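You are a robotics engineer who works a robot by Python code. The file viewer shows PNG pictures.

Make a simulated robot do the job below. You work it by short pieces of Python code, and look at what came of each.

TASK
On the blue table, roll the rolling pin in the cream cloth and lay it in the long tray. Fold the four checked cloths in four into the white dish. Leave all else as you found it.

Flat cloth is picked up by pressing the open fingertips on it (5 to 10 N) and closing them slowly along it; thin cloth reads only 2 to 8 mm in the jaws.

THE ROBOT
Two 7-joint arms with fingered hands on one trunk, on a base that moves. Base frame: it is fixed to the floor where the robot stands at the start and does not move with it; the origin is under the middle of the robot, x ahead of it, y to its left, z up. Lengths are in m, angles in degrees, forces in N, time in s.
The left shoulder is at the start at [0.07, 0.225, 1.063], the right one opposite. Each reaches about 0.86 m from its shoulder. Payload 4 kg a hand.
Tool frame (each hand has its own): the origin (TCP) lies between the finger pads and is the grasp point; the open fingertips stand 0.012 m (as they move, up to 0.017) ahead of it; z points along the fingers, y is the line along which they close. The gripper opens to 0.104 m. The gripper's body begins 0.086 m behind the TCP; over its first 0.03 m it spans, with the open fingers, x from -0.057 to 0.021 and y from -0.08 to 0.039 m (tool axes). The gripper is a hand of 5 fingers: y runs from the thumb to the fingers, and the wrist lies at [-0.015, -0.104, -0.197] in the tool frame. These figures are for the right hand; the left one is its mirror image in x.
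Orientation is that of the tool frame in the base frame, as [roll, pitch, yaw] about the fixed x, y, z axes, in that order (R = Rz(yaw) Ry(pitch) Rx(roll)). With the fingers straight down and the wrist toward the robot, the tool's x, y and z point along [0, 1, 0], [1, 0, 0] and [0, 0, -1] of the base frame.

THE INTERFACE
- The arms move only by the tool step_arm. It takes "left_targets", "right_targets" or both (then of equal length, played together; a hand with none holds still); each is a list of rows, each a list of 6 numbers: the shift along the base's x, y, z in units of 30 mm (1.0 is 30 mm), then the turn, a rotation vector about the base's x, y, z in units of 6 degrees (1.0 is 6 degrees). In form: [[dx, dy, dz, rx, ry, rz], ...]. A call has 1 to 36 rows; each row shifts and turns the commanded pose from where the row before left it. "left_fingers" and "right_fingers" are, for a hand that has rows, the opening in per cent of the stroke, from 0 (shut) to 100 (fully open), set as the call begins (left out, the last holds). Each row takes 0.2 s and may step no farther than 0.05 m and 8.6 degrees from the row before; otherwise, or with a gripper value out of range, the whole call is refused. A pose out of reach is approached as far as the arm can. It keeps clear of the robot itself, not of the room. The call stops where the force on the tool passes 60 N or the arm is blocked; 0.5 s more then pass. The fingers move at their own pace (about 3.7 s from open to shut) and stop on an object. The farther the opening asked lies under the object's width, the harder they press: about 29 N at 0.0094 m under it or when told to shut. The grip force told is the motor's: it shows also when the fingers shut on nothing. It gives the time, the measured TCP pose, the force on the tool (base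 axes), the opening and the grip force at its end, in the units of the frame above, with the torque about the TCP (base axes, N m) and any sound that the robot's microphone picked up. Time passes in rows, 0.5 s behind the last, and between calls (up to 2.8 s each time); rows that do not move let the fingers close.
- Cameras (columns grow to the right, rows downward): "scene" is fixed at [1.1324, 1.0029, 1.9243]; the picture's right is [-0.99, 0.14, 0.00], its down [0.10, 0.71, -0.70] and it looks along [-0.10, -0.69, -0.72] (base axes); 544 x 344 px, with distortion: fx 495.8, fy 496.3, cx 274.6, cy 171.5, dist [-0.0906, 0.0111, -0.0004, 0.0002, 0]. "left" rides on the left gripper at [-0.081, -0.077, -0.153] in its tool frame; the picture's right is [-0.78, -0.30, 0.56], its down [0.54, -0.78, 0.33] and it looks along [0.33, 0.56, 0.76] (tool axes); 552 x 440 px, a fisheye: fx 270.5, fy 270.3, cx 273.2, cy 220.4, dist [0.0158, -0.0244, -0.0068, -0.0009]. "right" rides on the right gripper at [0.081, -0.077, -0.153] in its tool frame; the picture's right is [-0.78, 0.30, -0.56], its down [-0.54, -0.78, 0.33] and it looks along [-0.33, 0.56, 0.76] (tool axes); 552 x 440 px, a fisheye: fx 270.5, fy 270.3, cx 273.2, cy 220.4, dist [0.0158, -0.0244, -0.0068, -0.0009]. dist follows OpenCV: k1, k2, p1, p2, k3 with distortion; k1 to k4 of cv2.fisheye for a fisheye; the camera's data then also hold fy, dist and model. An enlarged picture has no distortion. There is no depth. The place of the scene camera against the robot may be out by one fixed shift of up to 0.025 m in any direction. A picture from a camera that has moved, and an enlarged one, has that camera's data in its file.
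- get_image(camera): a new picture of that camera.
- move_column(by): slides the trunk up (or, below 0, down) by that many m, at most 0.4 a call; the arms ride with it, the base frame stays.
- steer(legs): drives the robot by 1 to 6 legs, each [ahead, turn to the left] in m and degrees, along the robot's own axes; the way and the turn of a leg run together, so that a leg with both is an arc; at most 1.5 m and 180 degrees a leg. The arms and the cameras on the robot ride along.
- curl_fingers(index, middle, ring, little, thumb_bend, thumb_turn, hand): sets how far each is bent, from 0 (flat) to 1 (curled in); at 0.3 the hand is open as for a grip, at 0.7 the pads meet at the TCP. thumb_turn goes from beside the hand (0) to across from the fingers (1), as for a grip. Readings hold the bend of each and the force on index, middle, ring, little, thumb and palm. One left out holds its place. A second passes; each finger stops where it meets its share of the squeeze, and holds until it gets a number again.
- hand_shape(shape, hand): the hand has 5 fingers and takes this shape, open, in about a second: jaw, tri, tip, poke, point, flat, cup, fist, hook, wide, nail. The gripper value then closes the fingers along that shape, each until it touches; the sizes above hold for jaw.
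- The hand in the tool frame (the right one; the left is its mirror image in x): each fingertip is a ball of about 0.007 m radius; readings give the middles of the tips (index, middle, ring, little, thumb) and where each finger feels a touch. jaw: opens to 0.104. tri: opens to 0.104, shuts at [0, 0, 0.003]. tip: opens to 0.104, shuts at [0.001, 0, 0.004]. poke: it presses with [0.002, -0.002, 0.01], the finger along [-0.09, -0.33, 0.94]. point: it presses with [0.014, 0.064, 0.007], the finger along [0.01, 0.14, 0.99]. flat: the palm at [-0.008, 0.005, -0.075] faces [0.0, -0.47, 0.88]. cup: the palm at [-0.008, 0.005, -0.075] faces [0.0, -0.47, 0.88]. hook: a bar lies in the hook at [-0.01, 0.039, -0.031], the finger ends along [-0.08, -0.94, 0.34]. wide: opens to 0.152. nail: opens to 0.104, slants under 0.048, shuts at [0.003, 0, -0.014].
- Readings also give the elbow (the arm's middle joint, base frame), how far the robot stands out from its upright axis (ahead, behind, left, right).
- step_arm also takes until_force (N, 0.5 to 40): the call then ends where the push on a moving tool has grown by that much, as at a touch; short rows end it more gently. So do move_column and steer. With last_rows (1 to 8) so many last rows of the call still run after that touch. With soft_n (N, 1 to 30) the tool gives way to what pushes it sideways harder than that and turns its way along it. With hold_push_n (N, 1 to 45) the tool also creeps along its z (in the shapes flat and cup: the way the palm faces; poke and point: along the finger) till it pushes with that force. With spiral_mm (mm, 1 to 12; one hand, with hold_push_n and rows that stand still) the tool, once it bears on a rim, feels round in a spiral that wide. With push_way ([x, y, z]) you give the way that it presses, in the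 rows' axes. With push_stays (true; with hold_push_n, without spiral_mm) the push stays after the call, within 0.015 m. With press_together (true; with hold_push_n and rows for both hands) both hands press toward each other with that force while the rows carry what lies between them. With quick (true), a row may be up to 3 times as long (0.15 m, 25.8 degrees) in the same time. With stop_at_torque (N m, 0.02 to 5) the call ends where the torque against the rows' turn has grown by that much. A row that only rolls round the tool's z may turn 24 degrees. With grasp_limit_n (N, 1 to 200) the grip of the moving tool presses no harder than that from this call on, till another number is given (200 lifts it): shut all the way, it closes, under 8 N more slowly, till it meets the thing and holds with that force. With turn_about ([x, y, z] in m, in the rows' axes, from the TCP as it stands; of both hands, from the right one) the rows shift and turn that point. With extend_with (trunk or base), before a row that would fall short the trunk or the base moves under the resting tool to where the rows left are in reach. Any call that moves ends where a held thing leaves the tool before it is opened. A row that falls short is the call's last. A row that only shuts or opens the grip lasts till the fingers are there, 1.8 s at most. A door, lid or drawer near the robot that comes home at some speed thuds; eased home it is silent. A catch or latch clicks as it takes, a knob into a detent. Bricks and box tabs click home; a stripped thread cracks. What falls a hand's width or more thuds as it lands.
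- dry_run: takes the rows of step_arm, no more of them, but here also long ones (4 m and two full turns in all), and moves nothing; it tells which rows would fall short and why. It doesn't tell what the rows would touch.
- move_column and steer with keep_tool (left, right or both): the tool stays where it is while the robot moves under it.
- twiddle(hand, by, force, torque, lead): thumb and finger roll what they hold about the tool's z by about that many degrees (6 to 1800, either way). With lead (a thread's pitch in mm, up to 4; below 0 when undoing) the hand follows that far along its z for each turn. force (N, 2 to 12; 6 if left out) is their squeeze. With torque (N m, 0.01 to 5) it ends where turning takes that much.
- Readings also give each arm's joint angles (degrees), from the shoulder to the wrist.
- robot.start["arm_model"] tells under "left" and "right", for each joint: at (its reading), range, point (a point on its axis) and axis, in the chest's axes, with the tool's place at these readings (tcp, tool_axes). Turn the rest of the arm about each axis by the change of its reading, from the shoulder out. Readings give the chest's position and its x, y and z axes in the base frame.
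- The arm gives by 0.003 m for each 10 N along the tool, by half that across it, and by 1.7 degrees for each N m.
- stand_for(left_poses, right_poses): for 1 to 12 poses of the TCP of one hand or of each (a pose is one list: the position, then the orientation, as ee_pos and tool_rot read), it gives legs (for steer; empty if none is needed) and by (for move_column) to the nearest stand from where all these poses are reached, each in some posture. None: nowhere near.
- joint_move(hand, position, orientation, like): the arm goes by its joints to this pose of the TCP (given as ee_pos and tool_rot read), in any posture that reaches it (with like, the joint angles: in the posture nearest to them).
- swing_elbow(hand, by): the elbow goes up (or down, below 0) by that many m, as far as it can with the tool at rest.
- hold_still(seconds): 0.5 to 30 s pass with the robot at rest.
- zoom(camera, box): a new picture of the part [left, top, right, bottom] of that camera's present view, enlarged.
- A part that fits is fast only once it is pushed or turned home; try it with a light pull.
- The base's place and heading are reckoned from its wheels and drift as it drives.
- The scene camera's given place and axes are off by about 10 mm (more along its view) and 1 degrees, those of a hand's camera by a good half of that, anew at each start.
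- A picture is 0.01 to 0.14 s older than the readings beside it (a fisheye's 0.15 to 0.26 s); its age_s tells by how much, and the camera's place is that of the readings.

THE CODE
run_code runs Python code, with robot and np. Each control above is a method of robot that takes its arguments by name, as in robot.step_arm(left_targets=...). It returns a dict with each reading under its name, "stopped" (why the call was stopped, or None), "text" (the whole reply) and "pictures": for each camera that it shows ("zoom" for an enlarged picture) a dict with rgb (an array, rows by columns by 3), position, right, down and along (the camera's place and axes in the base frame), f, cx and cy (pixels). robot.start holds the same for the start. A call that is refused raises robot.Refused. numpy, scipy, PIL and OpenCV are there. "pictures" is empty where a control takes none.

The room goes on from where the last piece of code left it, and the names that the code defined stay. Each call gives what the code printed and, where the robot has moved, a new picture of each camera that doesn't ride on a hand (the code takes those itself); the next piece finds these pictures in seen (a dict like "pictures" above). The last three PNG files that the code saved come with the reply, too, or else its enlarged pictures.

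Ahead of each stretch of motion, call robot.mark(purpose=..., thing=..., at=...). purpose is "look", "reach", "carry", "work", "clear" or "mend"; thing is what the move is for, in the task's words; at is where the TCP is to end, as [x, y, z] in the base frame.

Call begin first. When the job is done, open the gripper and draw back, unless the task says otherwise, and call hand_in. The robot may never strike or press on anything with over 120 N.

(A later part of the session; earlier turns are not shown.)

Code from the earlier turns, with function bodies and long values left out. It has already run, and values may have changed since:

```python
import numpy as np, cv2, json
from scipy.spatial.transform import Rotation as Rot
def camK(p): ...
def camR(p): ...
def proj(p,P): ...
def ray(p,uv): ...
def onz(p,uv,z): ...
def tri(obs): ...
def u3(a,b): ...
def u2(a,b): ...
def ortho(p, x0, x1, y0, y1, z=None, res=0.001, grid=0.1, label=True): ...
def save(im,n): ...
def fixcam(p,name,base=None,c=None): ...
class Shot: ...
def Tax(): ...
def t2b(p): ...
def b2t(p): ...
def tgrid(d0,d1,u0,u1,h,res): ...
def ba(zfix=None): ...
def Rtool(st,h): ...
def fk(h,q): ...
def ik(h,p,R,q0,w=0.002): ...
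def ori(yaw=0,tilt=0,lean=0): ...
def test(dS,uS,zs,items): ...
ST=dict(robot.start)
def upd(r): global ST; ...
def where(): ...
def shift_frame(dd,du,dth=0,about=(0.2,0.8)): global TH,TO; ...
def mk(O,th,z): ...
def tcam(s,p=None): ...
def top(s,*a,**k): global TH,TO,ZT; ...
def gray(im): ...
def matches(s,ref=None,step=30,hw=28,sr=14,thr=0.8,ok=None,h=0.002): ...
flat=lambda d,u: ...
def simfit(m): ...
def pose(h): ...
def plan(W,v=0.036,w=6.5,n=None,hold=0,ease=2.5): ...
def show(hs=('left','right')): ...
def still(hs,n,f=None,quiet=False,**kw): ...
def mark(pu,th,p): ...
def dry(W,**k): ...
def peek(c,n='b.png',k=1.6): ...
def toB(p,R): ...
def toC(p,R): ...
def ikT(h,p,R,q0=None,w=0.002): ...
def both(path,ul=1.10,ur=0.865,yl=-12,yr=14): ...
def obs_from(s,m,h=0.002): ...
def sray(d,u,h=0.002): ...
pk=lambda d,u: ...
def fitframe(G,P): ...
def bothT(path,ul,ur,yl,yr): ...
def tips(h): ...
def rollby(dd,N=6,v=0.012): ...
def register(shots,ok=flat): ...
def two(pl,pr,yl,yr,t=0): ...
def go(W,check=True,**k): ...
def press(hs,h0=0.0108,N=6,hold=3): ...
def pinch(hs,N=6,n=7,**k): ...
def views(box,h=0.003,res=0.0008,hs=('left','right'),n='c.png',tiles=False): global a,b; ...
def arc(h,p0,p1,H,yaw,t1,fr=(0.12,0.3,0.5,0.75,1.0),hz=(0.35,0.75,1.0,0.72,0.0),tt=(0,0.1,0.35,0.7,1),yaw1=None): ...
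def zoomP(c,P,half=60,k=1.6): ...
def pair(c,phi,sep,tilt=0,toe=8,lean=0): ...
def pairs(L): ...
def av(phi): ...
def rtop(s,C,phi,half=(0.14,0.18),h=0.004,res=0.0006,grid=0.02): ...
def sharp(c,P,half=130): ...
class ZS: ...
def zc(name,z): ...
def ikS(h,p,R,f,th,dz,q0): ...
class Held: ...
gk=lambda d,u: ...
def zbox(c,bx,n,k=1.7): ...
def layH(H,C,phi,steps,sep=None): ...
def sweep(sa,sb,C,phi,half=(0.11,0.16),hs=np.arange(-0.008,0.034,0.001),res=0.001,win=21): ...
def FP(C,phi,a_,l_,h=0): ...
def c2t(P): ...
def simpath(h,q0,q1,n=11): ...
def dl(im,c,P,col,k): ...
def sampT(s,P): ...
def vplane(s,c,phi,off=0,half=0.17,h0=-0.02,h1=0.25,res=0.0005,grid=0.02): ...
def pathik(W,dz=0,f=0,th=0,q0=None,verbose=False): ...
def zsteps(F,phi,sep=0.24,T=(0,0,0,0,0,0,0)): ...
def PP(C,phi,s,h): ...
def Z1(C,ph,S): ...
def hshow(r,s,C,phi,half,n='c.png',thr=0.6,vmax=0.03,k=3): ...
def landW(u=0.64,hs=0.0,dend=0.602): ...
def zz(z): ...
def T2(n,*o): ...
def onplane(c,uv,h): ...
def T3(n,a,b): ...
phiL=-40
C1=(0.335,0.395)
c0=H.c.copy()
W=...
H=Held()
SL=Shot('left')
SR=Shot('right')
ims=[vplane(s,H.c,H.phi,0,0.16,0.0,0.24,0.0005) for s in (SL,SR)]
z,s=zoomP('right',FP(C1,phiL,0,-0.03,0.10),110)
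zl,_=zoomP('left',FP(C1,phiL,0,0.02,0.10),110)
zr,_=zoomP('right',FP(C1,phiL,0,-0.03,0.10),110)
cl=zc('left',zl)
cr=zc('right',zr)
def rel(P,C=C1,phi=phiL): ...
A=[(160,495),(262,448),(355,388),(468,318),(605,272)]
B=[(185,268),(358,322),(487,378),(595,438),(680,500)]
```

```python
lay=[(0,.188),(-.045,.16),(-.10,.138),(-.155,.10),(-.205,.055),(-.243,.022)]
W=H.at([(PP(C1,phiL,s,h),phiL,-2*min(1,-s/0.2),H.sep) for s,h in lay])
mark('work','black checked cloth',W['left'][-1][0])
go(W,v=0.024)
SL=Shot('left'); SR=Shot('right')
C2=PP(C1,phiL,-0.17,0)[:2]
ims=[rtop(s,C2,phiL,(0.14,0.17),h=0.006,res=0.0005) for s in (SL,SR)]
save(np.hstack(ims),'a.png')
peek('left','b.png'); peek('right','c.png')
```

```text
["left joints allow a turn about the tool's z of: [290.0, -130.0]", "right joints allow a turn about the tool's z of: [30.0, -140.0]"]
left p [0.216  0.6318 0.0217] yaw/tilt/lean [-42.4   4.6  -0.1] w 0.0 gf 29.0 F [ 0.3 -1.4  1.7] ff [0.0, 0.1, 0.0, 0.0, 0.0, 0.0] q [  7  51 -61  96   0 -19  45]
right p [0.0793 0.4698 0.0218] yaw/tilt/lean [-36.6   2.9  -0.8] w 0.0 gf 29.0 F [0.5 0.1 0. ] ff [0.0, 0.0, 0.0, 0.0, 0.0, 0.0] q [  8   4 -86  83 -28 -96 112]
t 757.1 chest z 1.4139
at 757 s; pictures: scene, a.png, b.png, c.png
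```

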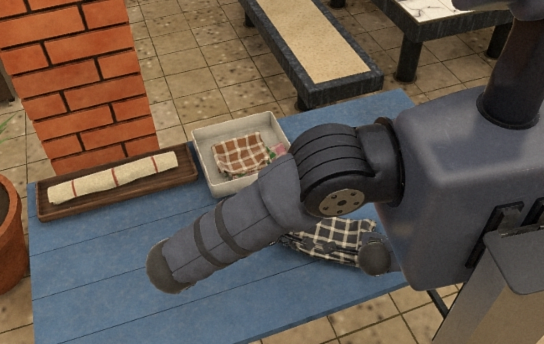

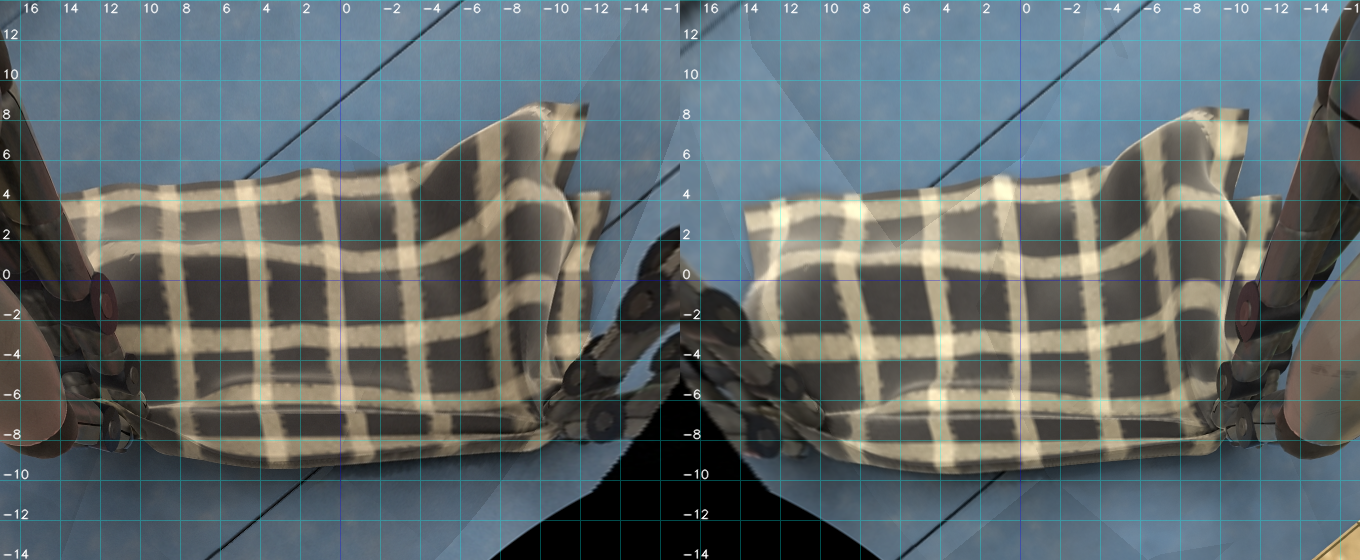

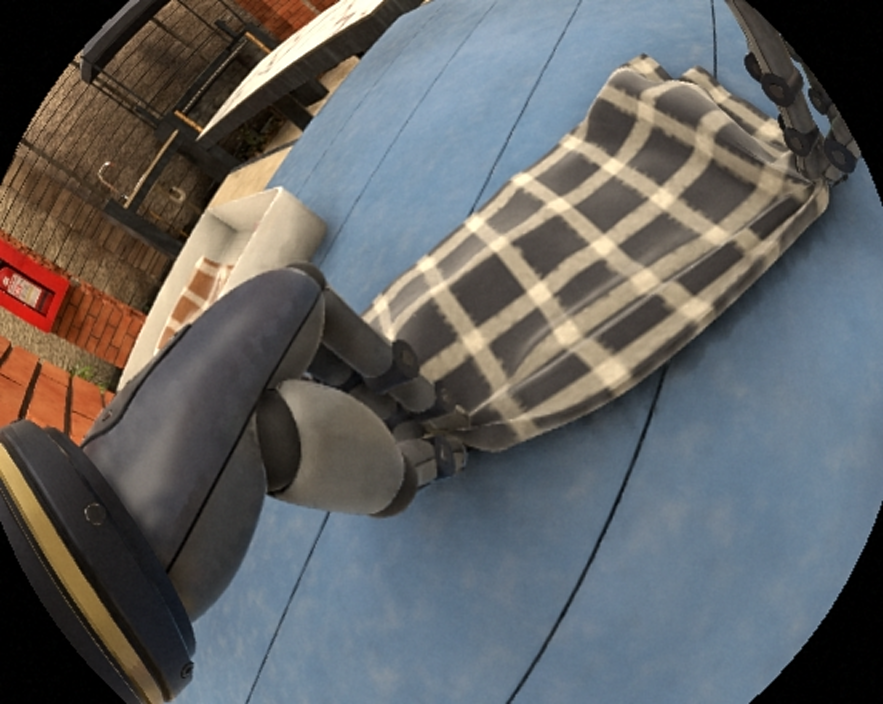

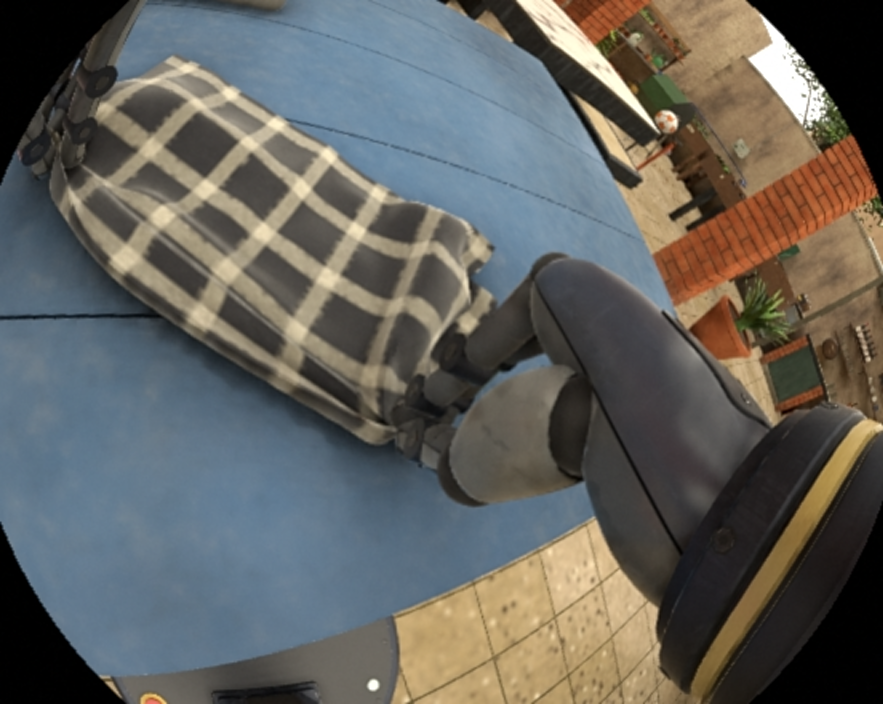

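```python
z,s=zoomP('right',FP(C2,phiL,0.04,-0.09,0.01),60); save(cv2.resize(z['rgb'],None,fx=1.6,fy=1.6),'a.png')
z,s=zoomP('left',FP(C2,phiL,0.03,-0.09,0.01),60); save(cv2.resize(z['rgb'],None,fx=1.6,fy=1.6),'b.png')
half=(0.12,0.16)
r=sweep(SL,SR,C2,phiL,half=half,hs=np.arange(-0.004,0.05,0.001),res=0.0008,win=25)
hshow(r,SR,C2,phiL,half,'c.png',vmax=0.04,k=2)
```

```text
at 757 s; pictures: a.png, b.png, c.png
```

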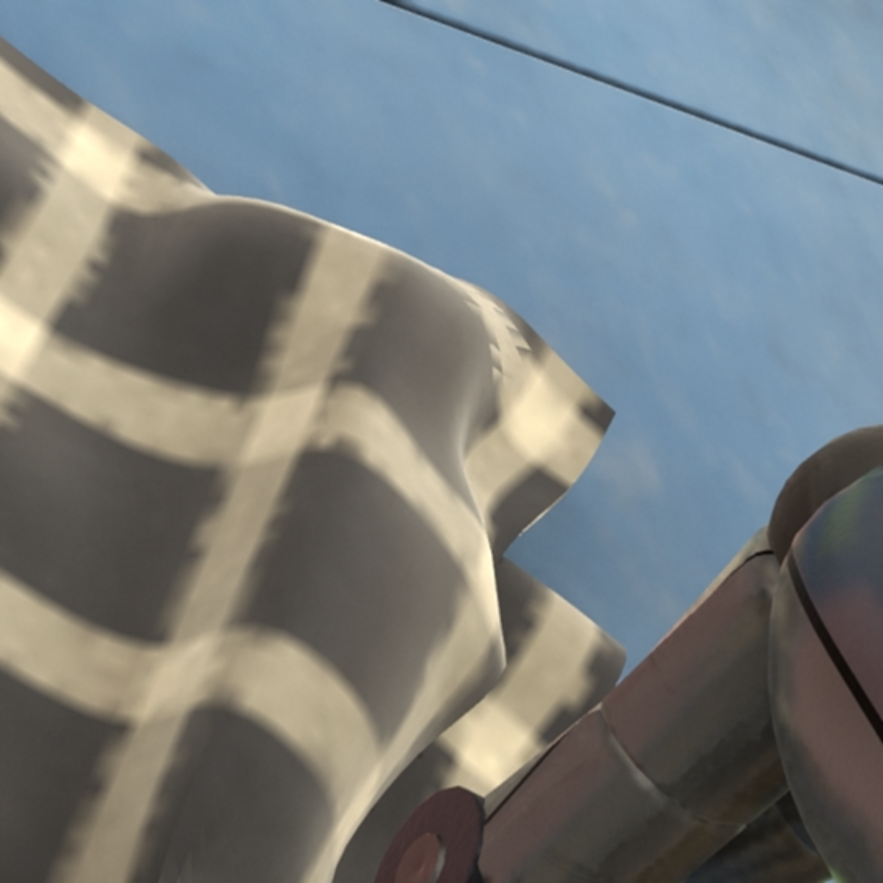

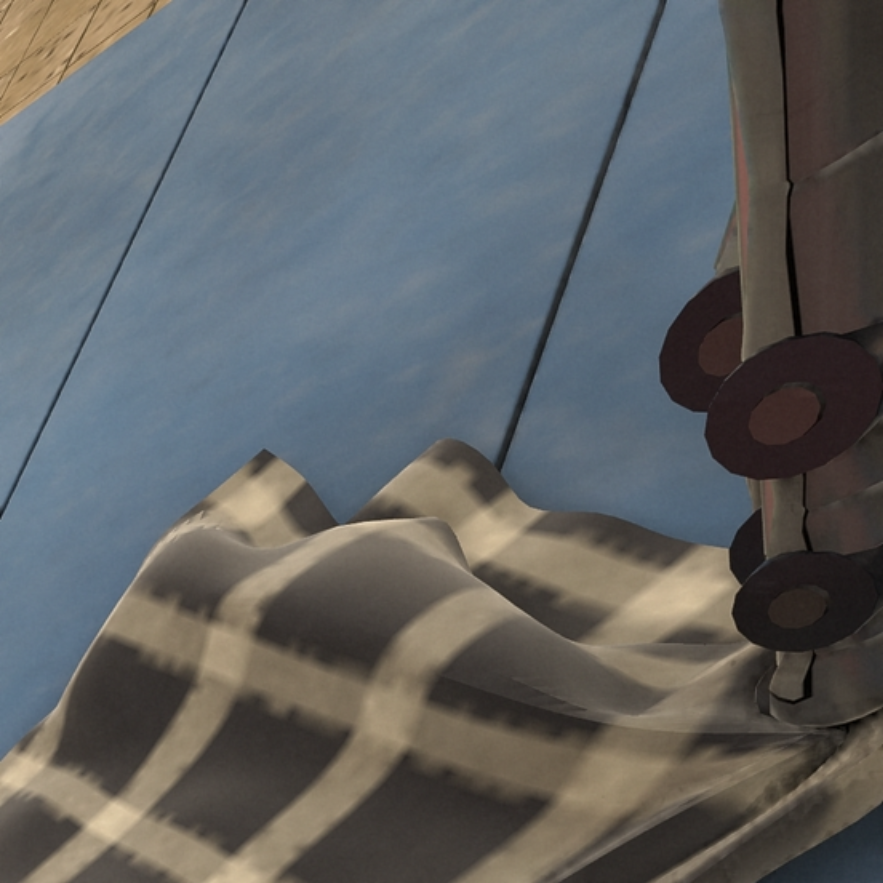

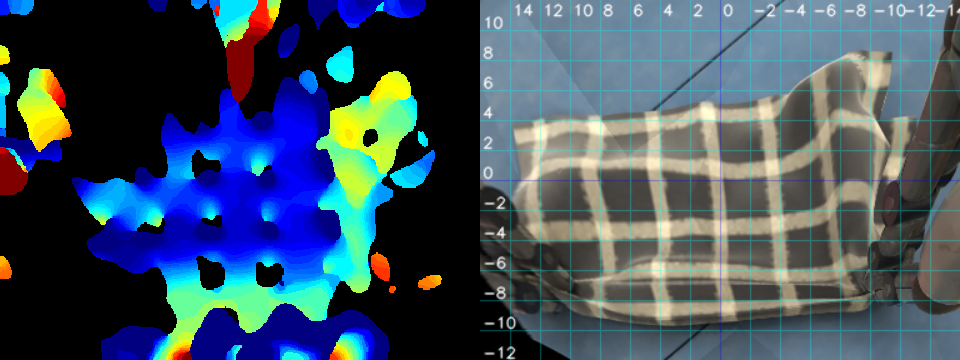

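```python
H=Held()
W=H.at([(PP(C1,phiL,s,h),phiL,1,H.sep) for s,h in [(-0.215,0.06),(-0.16,0.112)]])
mark('mend','black checked cloth',W['left'][-1][0])
go(W,v=0.024)
SL=Shot('left'); SR=Shot('right')
ims=[rtop(s,C2,phiL,(0.14,0.17),h=0.004,res=0.0005) for s in (SL,SR)]
save(np.hstack(ims),'a.png')
peek('left','b.png'); peek('right','c.png')
```

```text
["left joints allow a turn about the tool's z of: [30.0, -140.0]", "right joints allow a turn about the tool's z of: [40.0, -130.0]"]
left p [0.2809 0.5793 0.1118] yaw/tilt/lean [-42.4   5.4   0.3] w 0.0 gf 29.0 F [-0.8 -0.1  0. ] ff [0.0, 0.0, 0.0, 0.0, 0.0, 0.0] q [ 25  52 -69 106  16 -32  40]
right p [0.1447 0.4166 0.113 ] yaw/tilt/lean [-36.6   3.9  -1. ] w 0.0 gf 28.9 F [-0.3  0.2 -0.8] ff [0.0, 0.1, 0.0, 0.0, 0.0, 0.0] q [  17   12  -80  103  -21 -105  101]
t 759.0 chest z 1.4139
at 759 s; pictures: scene, a.png, b.png, c.png
```

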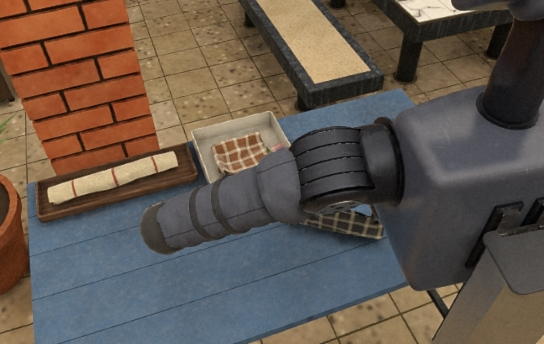

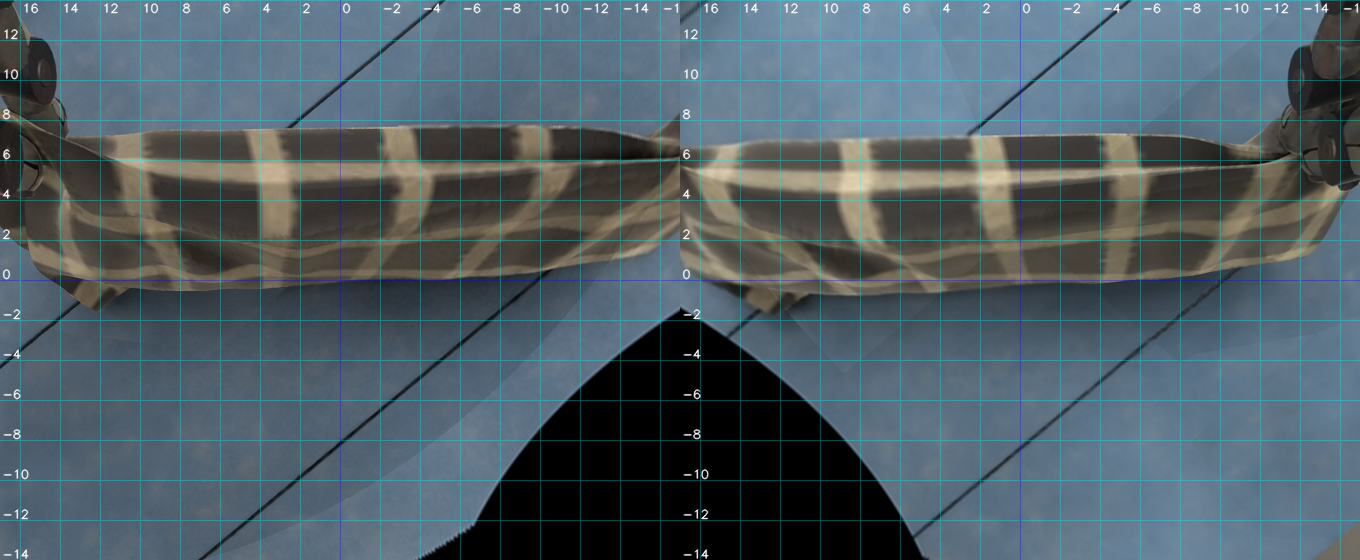

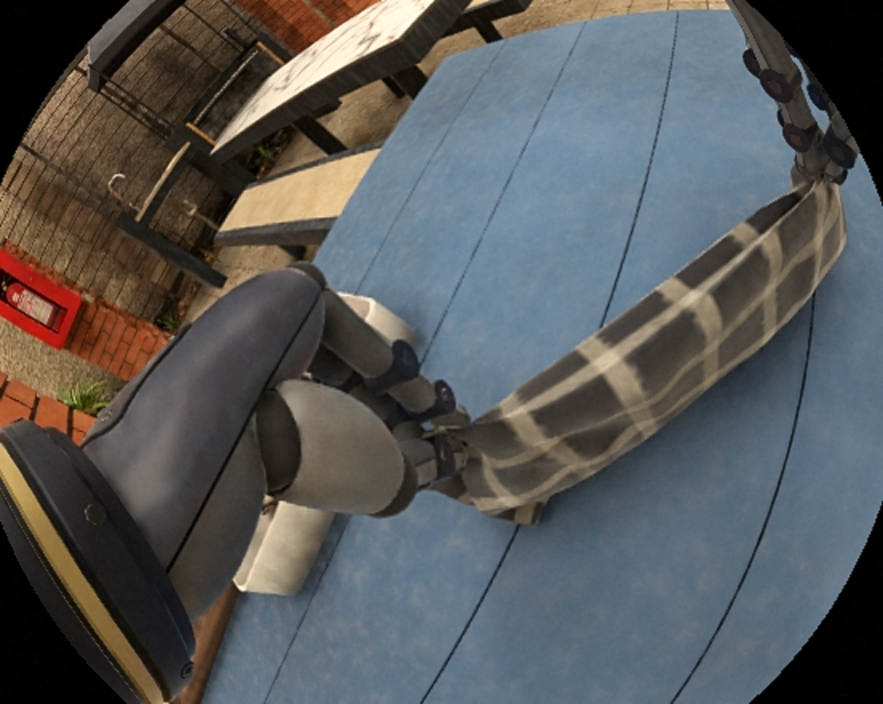

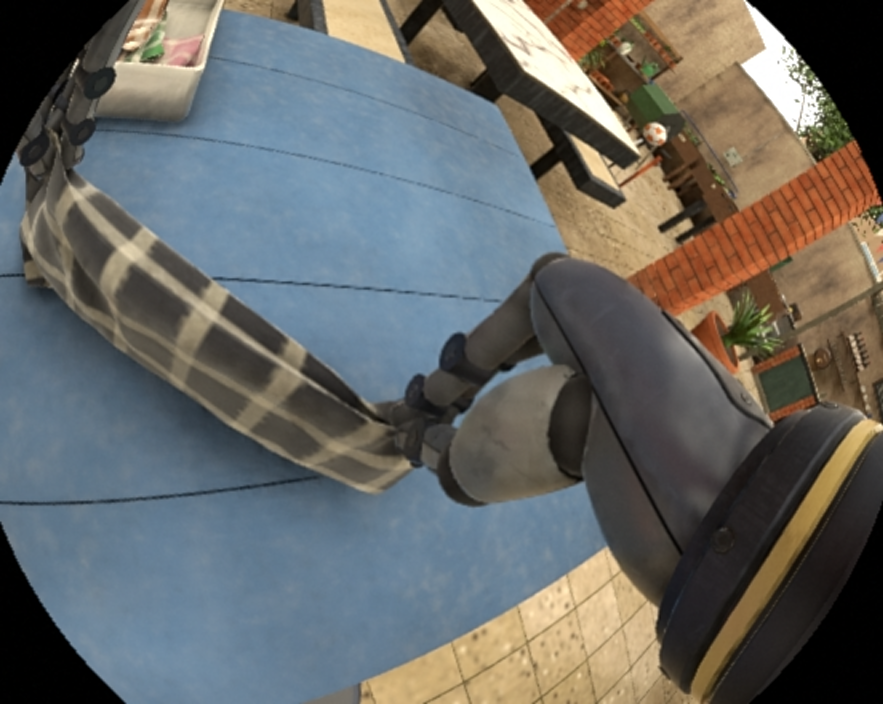

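```python
H=Held()
W=H.at([(PP(C1,phiL,s,h),phiL,dt,H.sep) for s,h,dt in [(-0.13,0.16,1),(-0.05,0.19,3),(0.075,0.19,6)]])
mark('mend','black checked cloth',W['left'][-1][0])
go(W,v=0.026)
H=Held(); C3=PP(C1,phiL,0.075,0)[:2]
zl,_=zoomP('left',FP(C3,phiL,0,0.04,0.08),115); zr,_=zoomP('right',FP(C3,phiL,0,0.0,0.08),135)
cl=zc('left',zl); cr=zc('right',zr)
save(cv2.resize(zl['rgb'],None,fx=1.6,fy=1.6),'b.png'); save(cv2.resize(zr['rgb'],None,fx=1.6,fy=1.6),'c.png')
peek('scene','a.png',2.2)
```

```text
["left joints allow a turn about the tool's z of: [10.0, -120.0]", "right joints allow a turn about the tool's z of: [60.0, -260.0]"]
left p [0.4608 0.4274 0.1902] yaw/tilt/lean [-42.5  11.3   0.4] w 0.0 gf 28.3 F [-0.4 -0.3  0.5] ff [0.0, 0.0, 0.0, 0.1, 0.1, 0.0] q [ 51  26 -72  75  38 -34  24]
right p [0.3246 0.2651 0.1899] yaw/tilt/lean [-36.5   9.8  -1.1] w 0.0 gf 29.3 F [-0.5 -0.4 -1.7] ff [0.0, 0.0, 0.1, 0.0, 0.0, 0.0] q [ 33  24 -63 100  -7 -92  85]
t 762.2 chest z 1.414
at 763 s; pictures: scene, b.png, c.png, a.png
```

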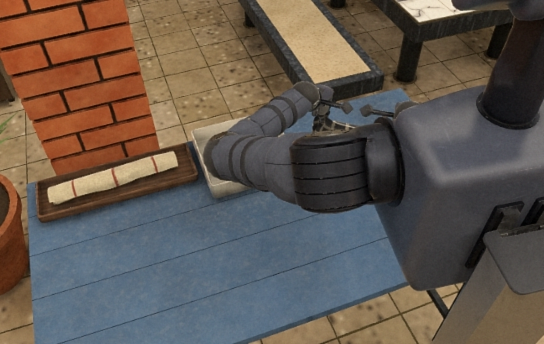

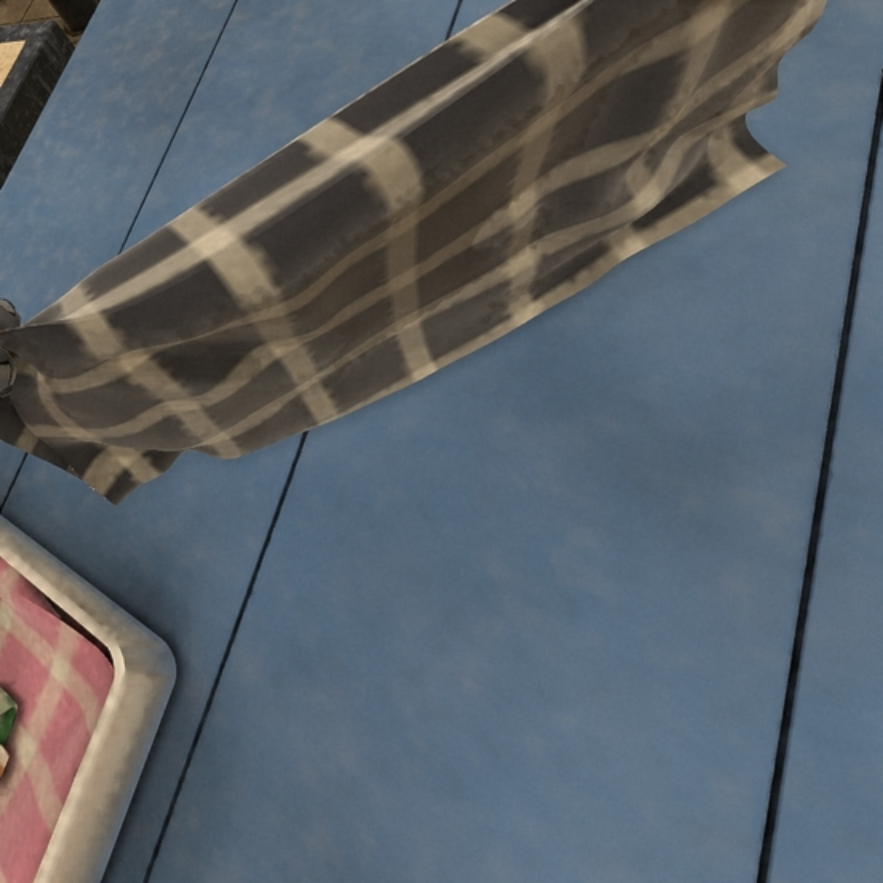

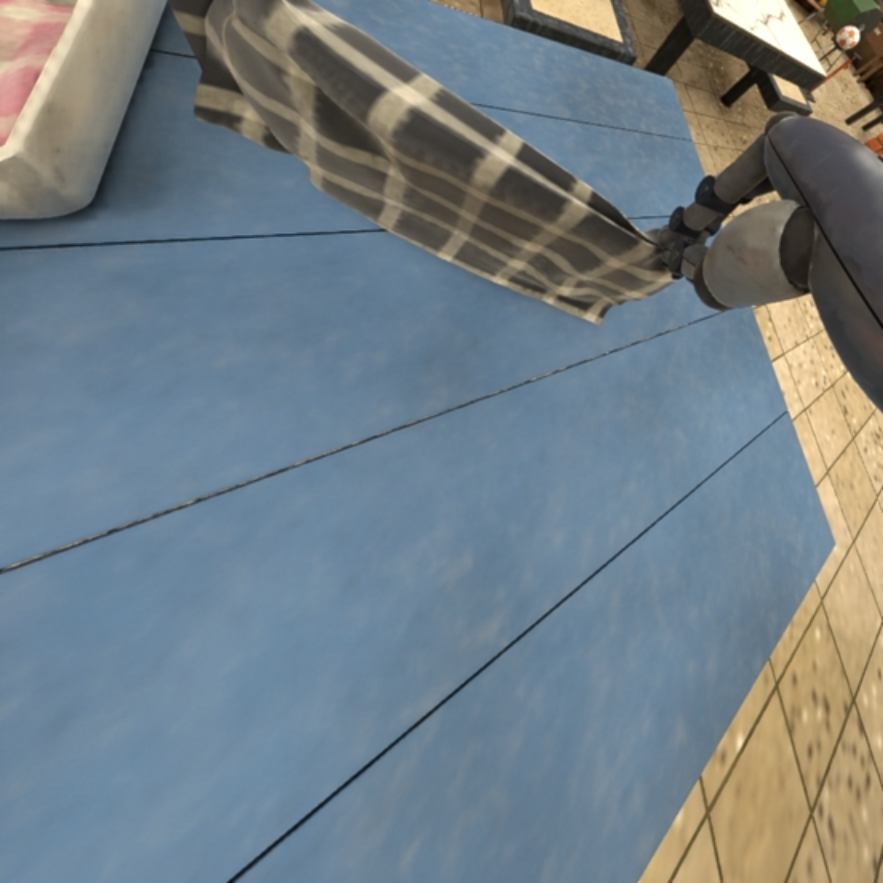

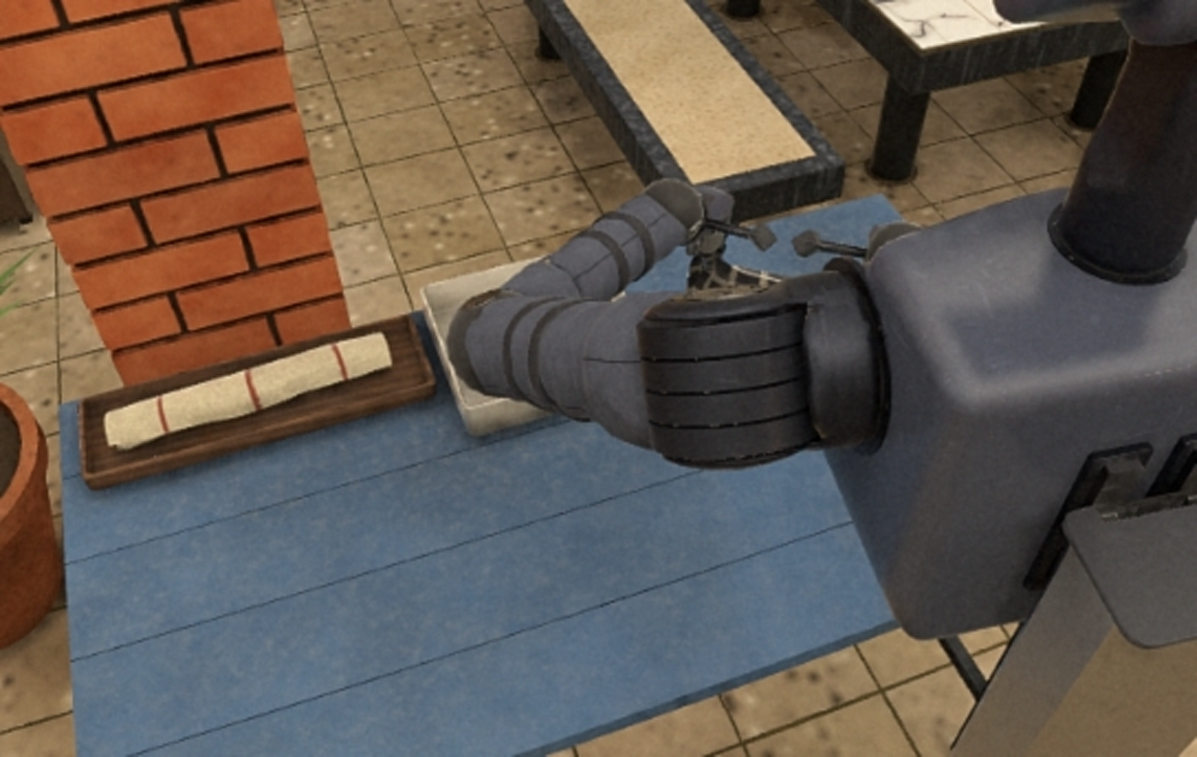

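```python
A=[(117,503),(130,462),(228,455),(325,418),(425,372),(522,318),(628,255),(738,190),(785,165)]
B=[(196,118),(240,106),(315,183),(385,228),(443,258),(500,283),(548,302),(588,318),(600,323)]
for a_,b_ in zip(A,B):
    o=tri([(cl,np.array(a_)/1.6),(cr,np.array(b_)/1.6)]); print(rel(o[0],C3), o[1])
z,s=zoomP('left',FP(C3,phiL,-0.01,0.11,0.09),55); save(cv2.resize(z['rgb'],None,fx=1.6,fy=1.6),'a.png')
z,s=zoomP('right',FP(C3,phiL,-0.01,0.10,0.08),45); save(cv2.resize(z['rgb'],None,fx=1.6,fy=1.6),'b.png')
z,s=zoomP('left',FP(C3,phiL,-0.01,-0.10,0.08),45); save(cv2.resize(z['rgb'],None,fx=1.6,fy=1.6),'c.png')
```

```text
[-0.025  0.124  0.081] [0.0008, 0.0008]
[-0.022  0.102  0.111] [0.0008, 0.0008]
[-0.019  0.079  0.058] [0.0001, 0.0001]
[-0.017  0.039  0.041] [0.0004, 0.0004]
[-0.019 -0.002  0.045] [0.0001, 0.0001]
[-0.011 -0.043  0.028] [0.0005, 0.0005]
[-0.007 -0.084  0.029] [0.0009, 0.0009]
[-0.004 -0.121  0.032] [0.0013, 0.0013]
[-0.007 -0.129  0.042] [0.0015, 0.0015]
at 764 s; pictures: a.png, b.png, c.png
```

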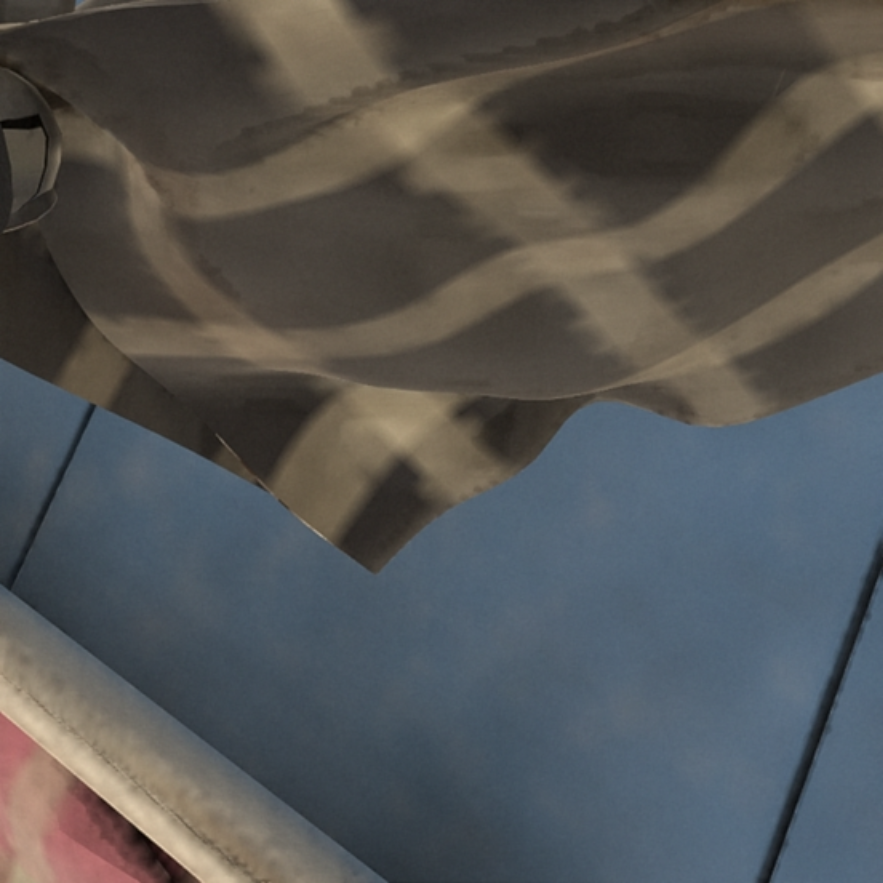

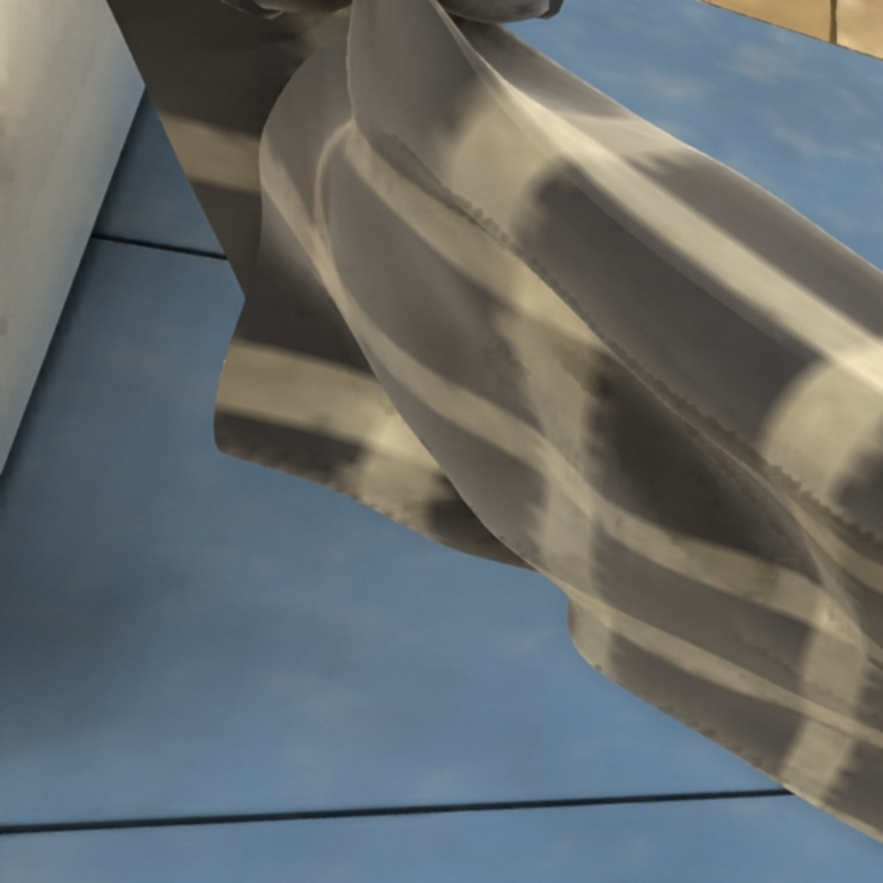

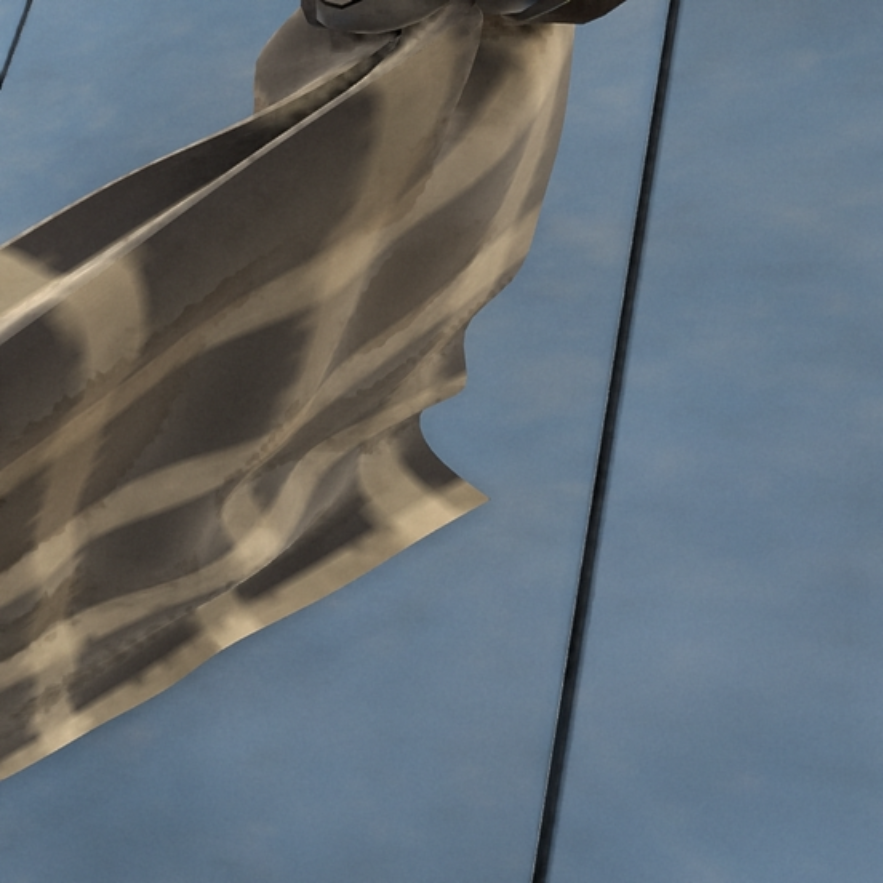

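```python
H=Held()
prof=[(0,.178),(.04,.152),(.09,.127),(.14,.10),(.19,.06),(.225,.022)]
for s0 in (-0.29,-0.26,-0.23):
    L=[(PP(C1,phiL,-0.1,0.195),phiL,-5,H.sep)]+[(PP(C1,phiL,s0+s,h),phiL,-9+3*min(1,s/0.15),H.sep) for s,h in prof]
    Wt=H.at(L); print(s0,pathik(Wt)); r=dry(Wt)
    c=PP(C1,phiL,s0+0.225-0.075,0.012)
    print('fold2',np.round(c,3),pathik(pairs([(c,phiL+90,0.10,2,15,9)])))
```

```text
-0.29 {'left': (np.float64(14.0), 0.0), 'right': (np.float64(14.0), 0.0)}
every row is in reach
fold2 [0.228 0.485 0.012] {'left': (np.float64(32.0), 0.0), 'right': (np.float64(32.0), 0.0)}
-0.26 {'left': (np.float64(17.0), 0.0), 'right': (np.float64(15.0), 0.0)}
every row is in reach
fold2 [0.251 0.466 0.012] {'left': (np.float64(30.0), 0.0), 'right': (np.float64(31.0), 0.0)}
-0.23 {'left': (np.float64(20.0), 0.0), 'right': (np.float64(16.0), 0.0)}
every row is in reach
fold2 [0.274 0.446 0.012] {'left': (np.float64(28.0), 0.0), 'right': (np.float64(28.0), 0.0)}
at 764 s; pictures: scene
```

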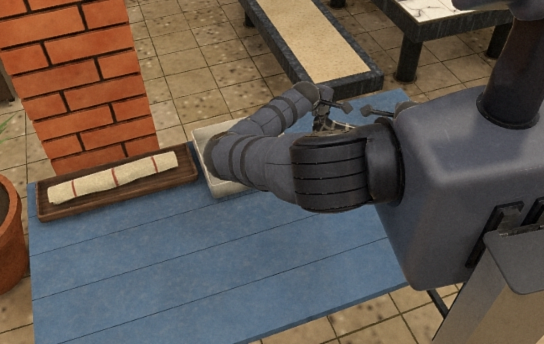

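```python
C4=(0.318,0.372); s0=-0.27
Wa=H.at([(PP(C4,phiL,-0.10,0.192),phiL,-5,H.sep),(PP(C4,phiL,s0,0.182),phiL,-9,H.sep)])
Wb=H.at([(PP(C4,phiL,s0+s,h),phiL,-9+2*min(1,s/0.15),H.sep) for s,h in [(.04,.154),(.09,.128),(.14,.10),(.19,.06),(.225,.022)]])
r=dry({h:Wa[h]+Wb[h] for h in Wa})
assert 'every row is in reach' in r['text']
mark('carry','black checked cloth',Wa['left'][-1][0])
go(Wa,v=0.03,quiet=True)
mark('work','black checked cloth',Wb['left'][-1][0])
go(Wb,v=0.022)
SL=Shot('left'); SR=Shot('right')
C2=PP(C4,phiL,s0+0.225-0.07,0)[:2]
ims=[rtop(s,C2,phiL,(0.14,0.17),h=0.006,res=0.0005) for s in (SL,SR)]
save(np.hstack(ims),'a.png')
peek('left','b.png'); peek('right','c.png')
```

```text
every row is in reach
["left joints allow a turn about the tool's z of: [30.0, -120.0]", "right joints allow a turn about the tool's z of: [20.0, -310.0]"]
["left joints allow a turn about the tool's z of: [20.0, -90.0]", "right joints allow a turn about the tool's z of: [50.0, -100.0]"]
left p [0.3513 0.4825 0.0225] yaw/tilt/lean [-42.1   4.3  -0.1] w 0.0 gf 29.0 F [-0.9  0.7  1.4] ff [0.0, 0.0, 0.0, 0.0, 0.1, 0.1] q [ 34  27 -76  70  21 -25  35]
right p [0.2155 0.3199 0.0225] yaw/tilt/lean [-36.9   2.9  -0.6] w 0.0 gf 29.2 F [-0.9 -1.2  3.2] ff [0.0, 0.0, 0.0, 0.0, 0.0, 0.0] q [  6  12 -52  86 -28 -74  87]
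t 771.6 chest z 1.414
at 772 s; pictures: scene, a.png, b.png, c.png
```

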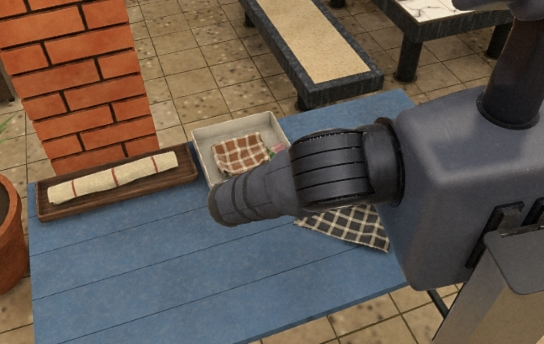

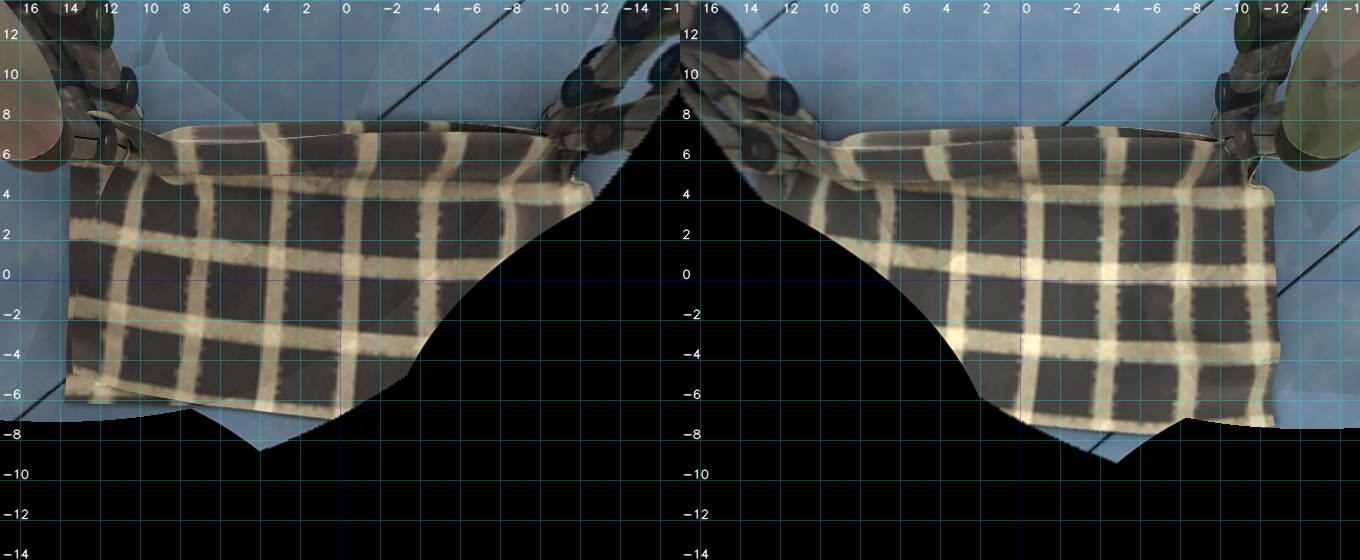

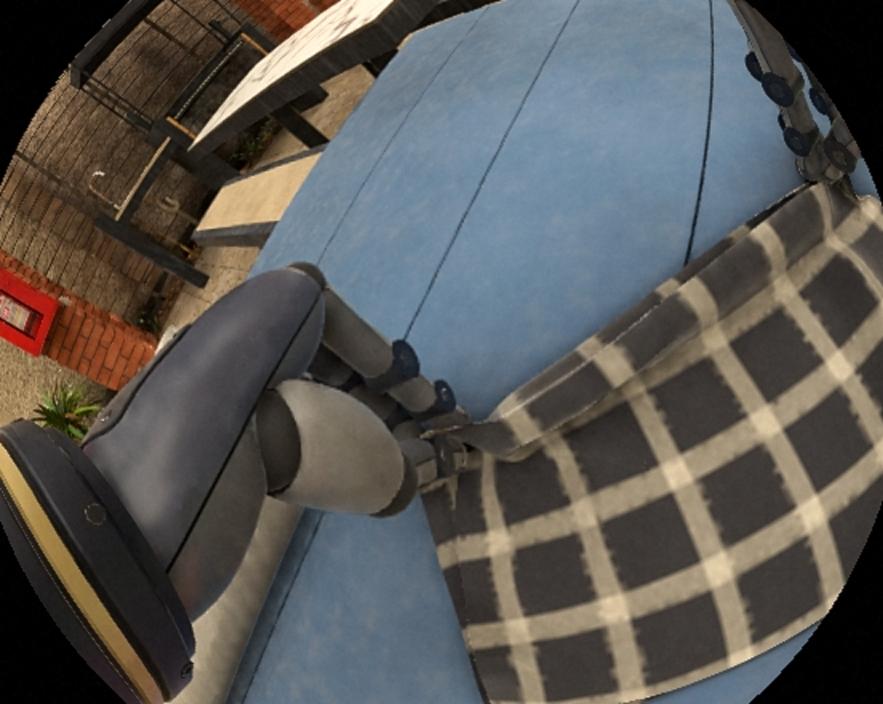

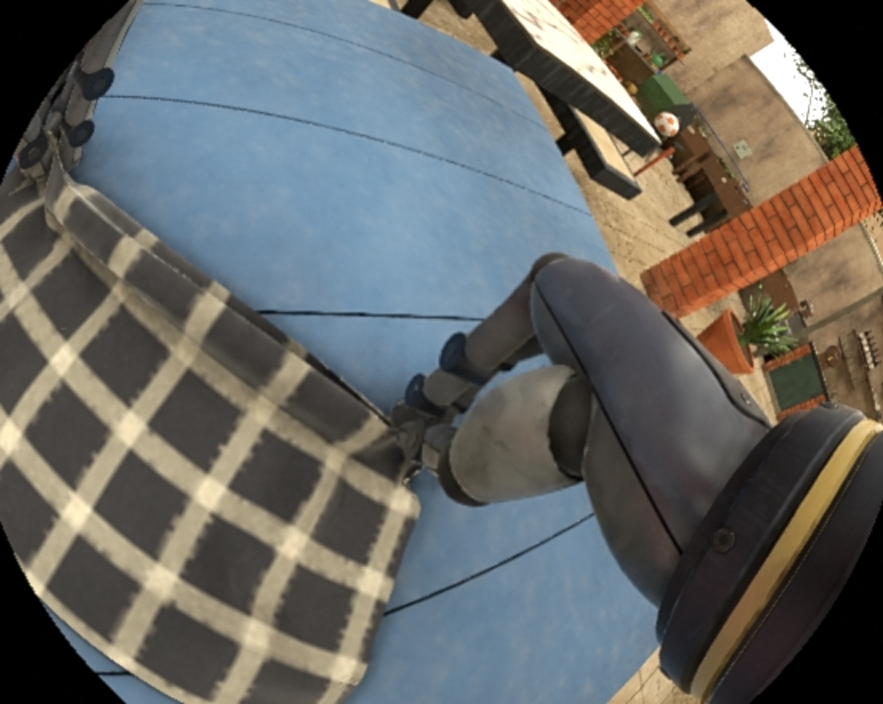

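```python
pL,RL=pose('left'); pR,RR=pose('right')
mark('clear','black checked cloth',pL+0.03*av(phiL)+[0,0,0.04])
go({'left':[(pL+0.004*av(phiL)-[0,0,0.004],RL)],'right':[(pR+0.004*av(phiL)-[0,0,0.004],RR)]},f={'left':40,'right':40},n=2,hold=4,check=False,quiet=True)
c2=FP(C2,phiL,0.005,0.006,0.10)
(l1,Rl1),(r1,Rr1)=pair(c2,phiL+90,0.125,tilt=2,toe=15,lean=9)
def sl(R0,R1,t): return (Rot.from_rotvec(Rot.from_matrix(R1@R0.T).as_rotvec()*t)*Rot.from_matrix(R0)).as_matrix()
mids=[]
for t in (0.33,0.66):
    ph=phiL+90*t; sep=0.21+(0.125-0.21)*t
    cc=FP(C2,phiL,0.085*(1-t)+0.005*t,0.003,0.085+0.02*t)
    mids.append(pair(cc,ph,sep,tilt=3,toe=3+12*t,lean=9*t))
W={'left':[(pL+0.022*av(phiL)+[0,0,0.012],RL),(pL+0.03*av(phiL)+[0,0,0.05],RL)]+[m[0] for m in mids]+[(l1,Rl1)],
   'right':[(pR+0.022*av(phiL)+[0,0,0.012],RR),(pR+0.03*av(phiL)+[0,0,0.05],RR)]+[m[1] for m in mids]+[(r1,Rr1)]}
mark('reach','black checked cloth',l1)
go(W)
SL=Shot('left'); SR=Shot('right'); SS=Shot('scene')
ims=[rtop(s,C2,phiL,(0.13,0.17),h=0.006,res=0.0005) for s in (SL,SR)]
save(np.hstack(ims),'a.png')
peek('left','b.png'); peek('right','c.png')
```

```text
["left joints allow a turn about the tool's z of: [10.0, -90.0]", "right joints allow a turn about the tool's z of: [50.0, -100.0]"]
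["left joints allow a turn about the tool's z of: [150.0, -50.0]", "right joints allow a turn about the tool's z of: [10.0, -60.0]"]
left p [0.1889 0.4868 0.1   ] yaw/tilt/lean [34.8  2.2 -8.7] w 0.0412 gf 0.0 F [1.2 0.9 1. ] ff [0.1, 0.1, 0.1, 0.0, 0.0, 0.1] q [  1  13 -57 104 -32 -94 102]
right p [0.2855 0.4069 0.1002] yaw/tilt/lean [65.2  2.1  8.6] w 0.0401 gf 0.0 F [ 0.7 -0.4 -0.6] ff [0.1, 0.0, 0.1, 0.1, 0.0, 0.1] q [ 49  23 -85  73  89 -38 -38]
t 777.9 chest z 1.4138
at 778 s; pictures: scene, a.png, b.png, c.png
```

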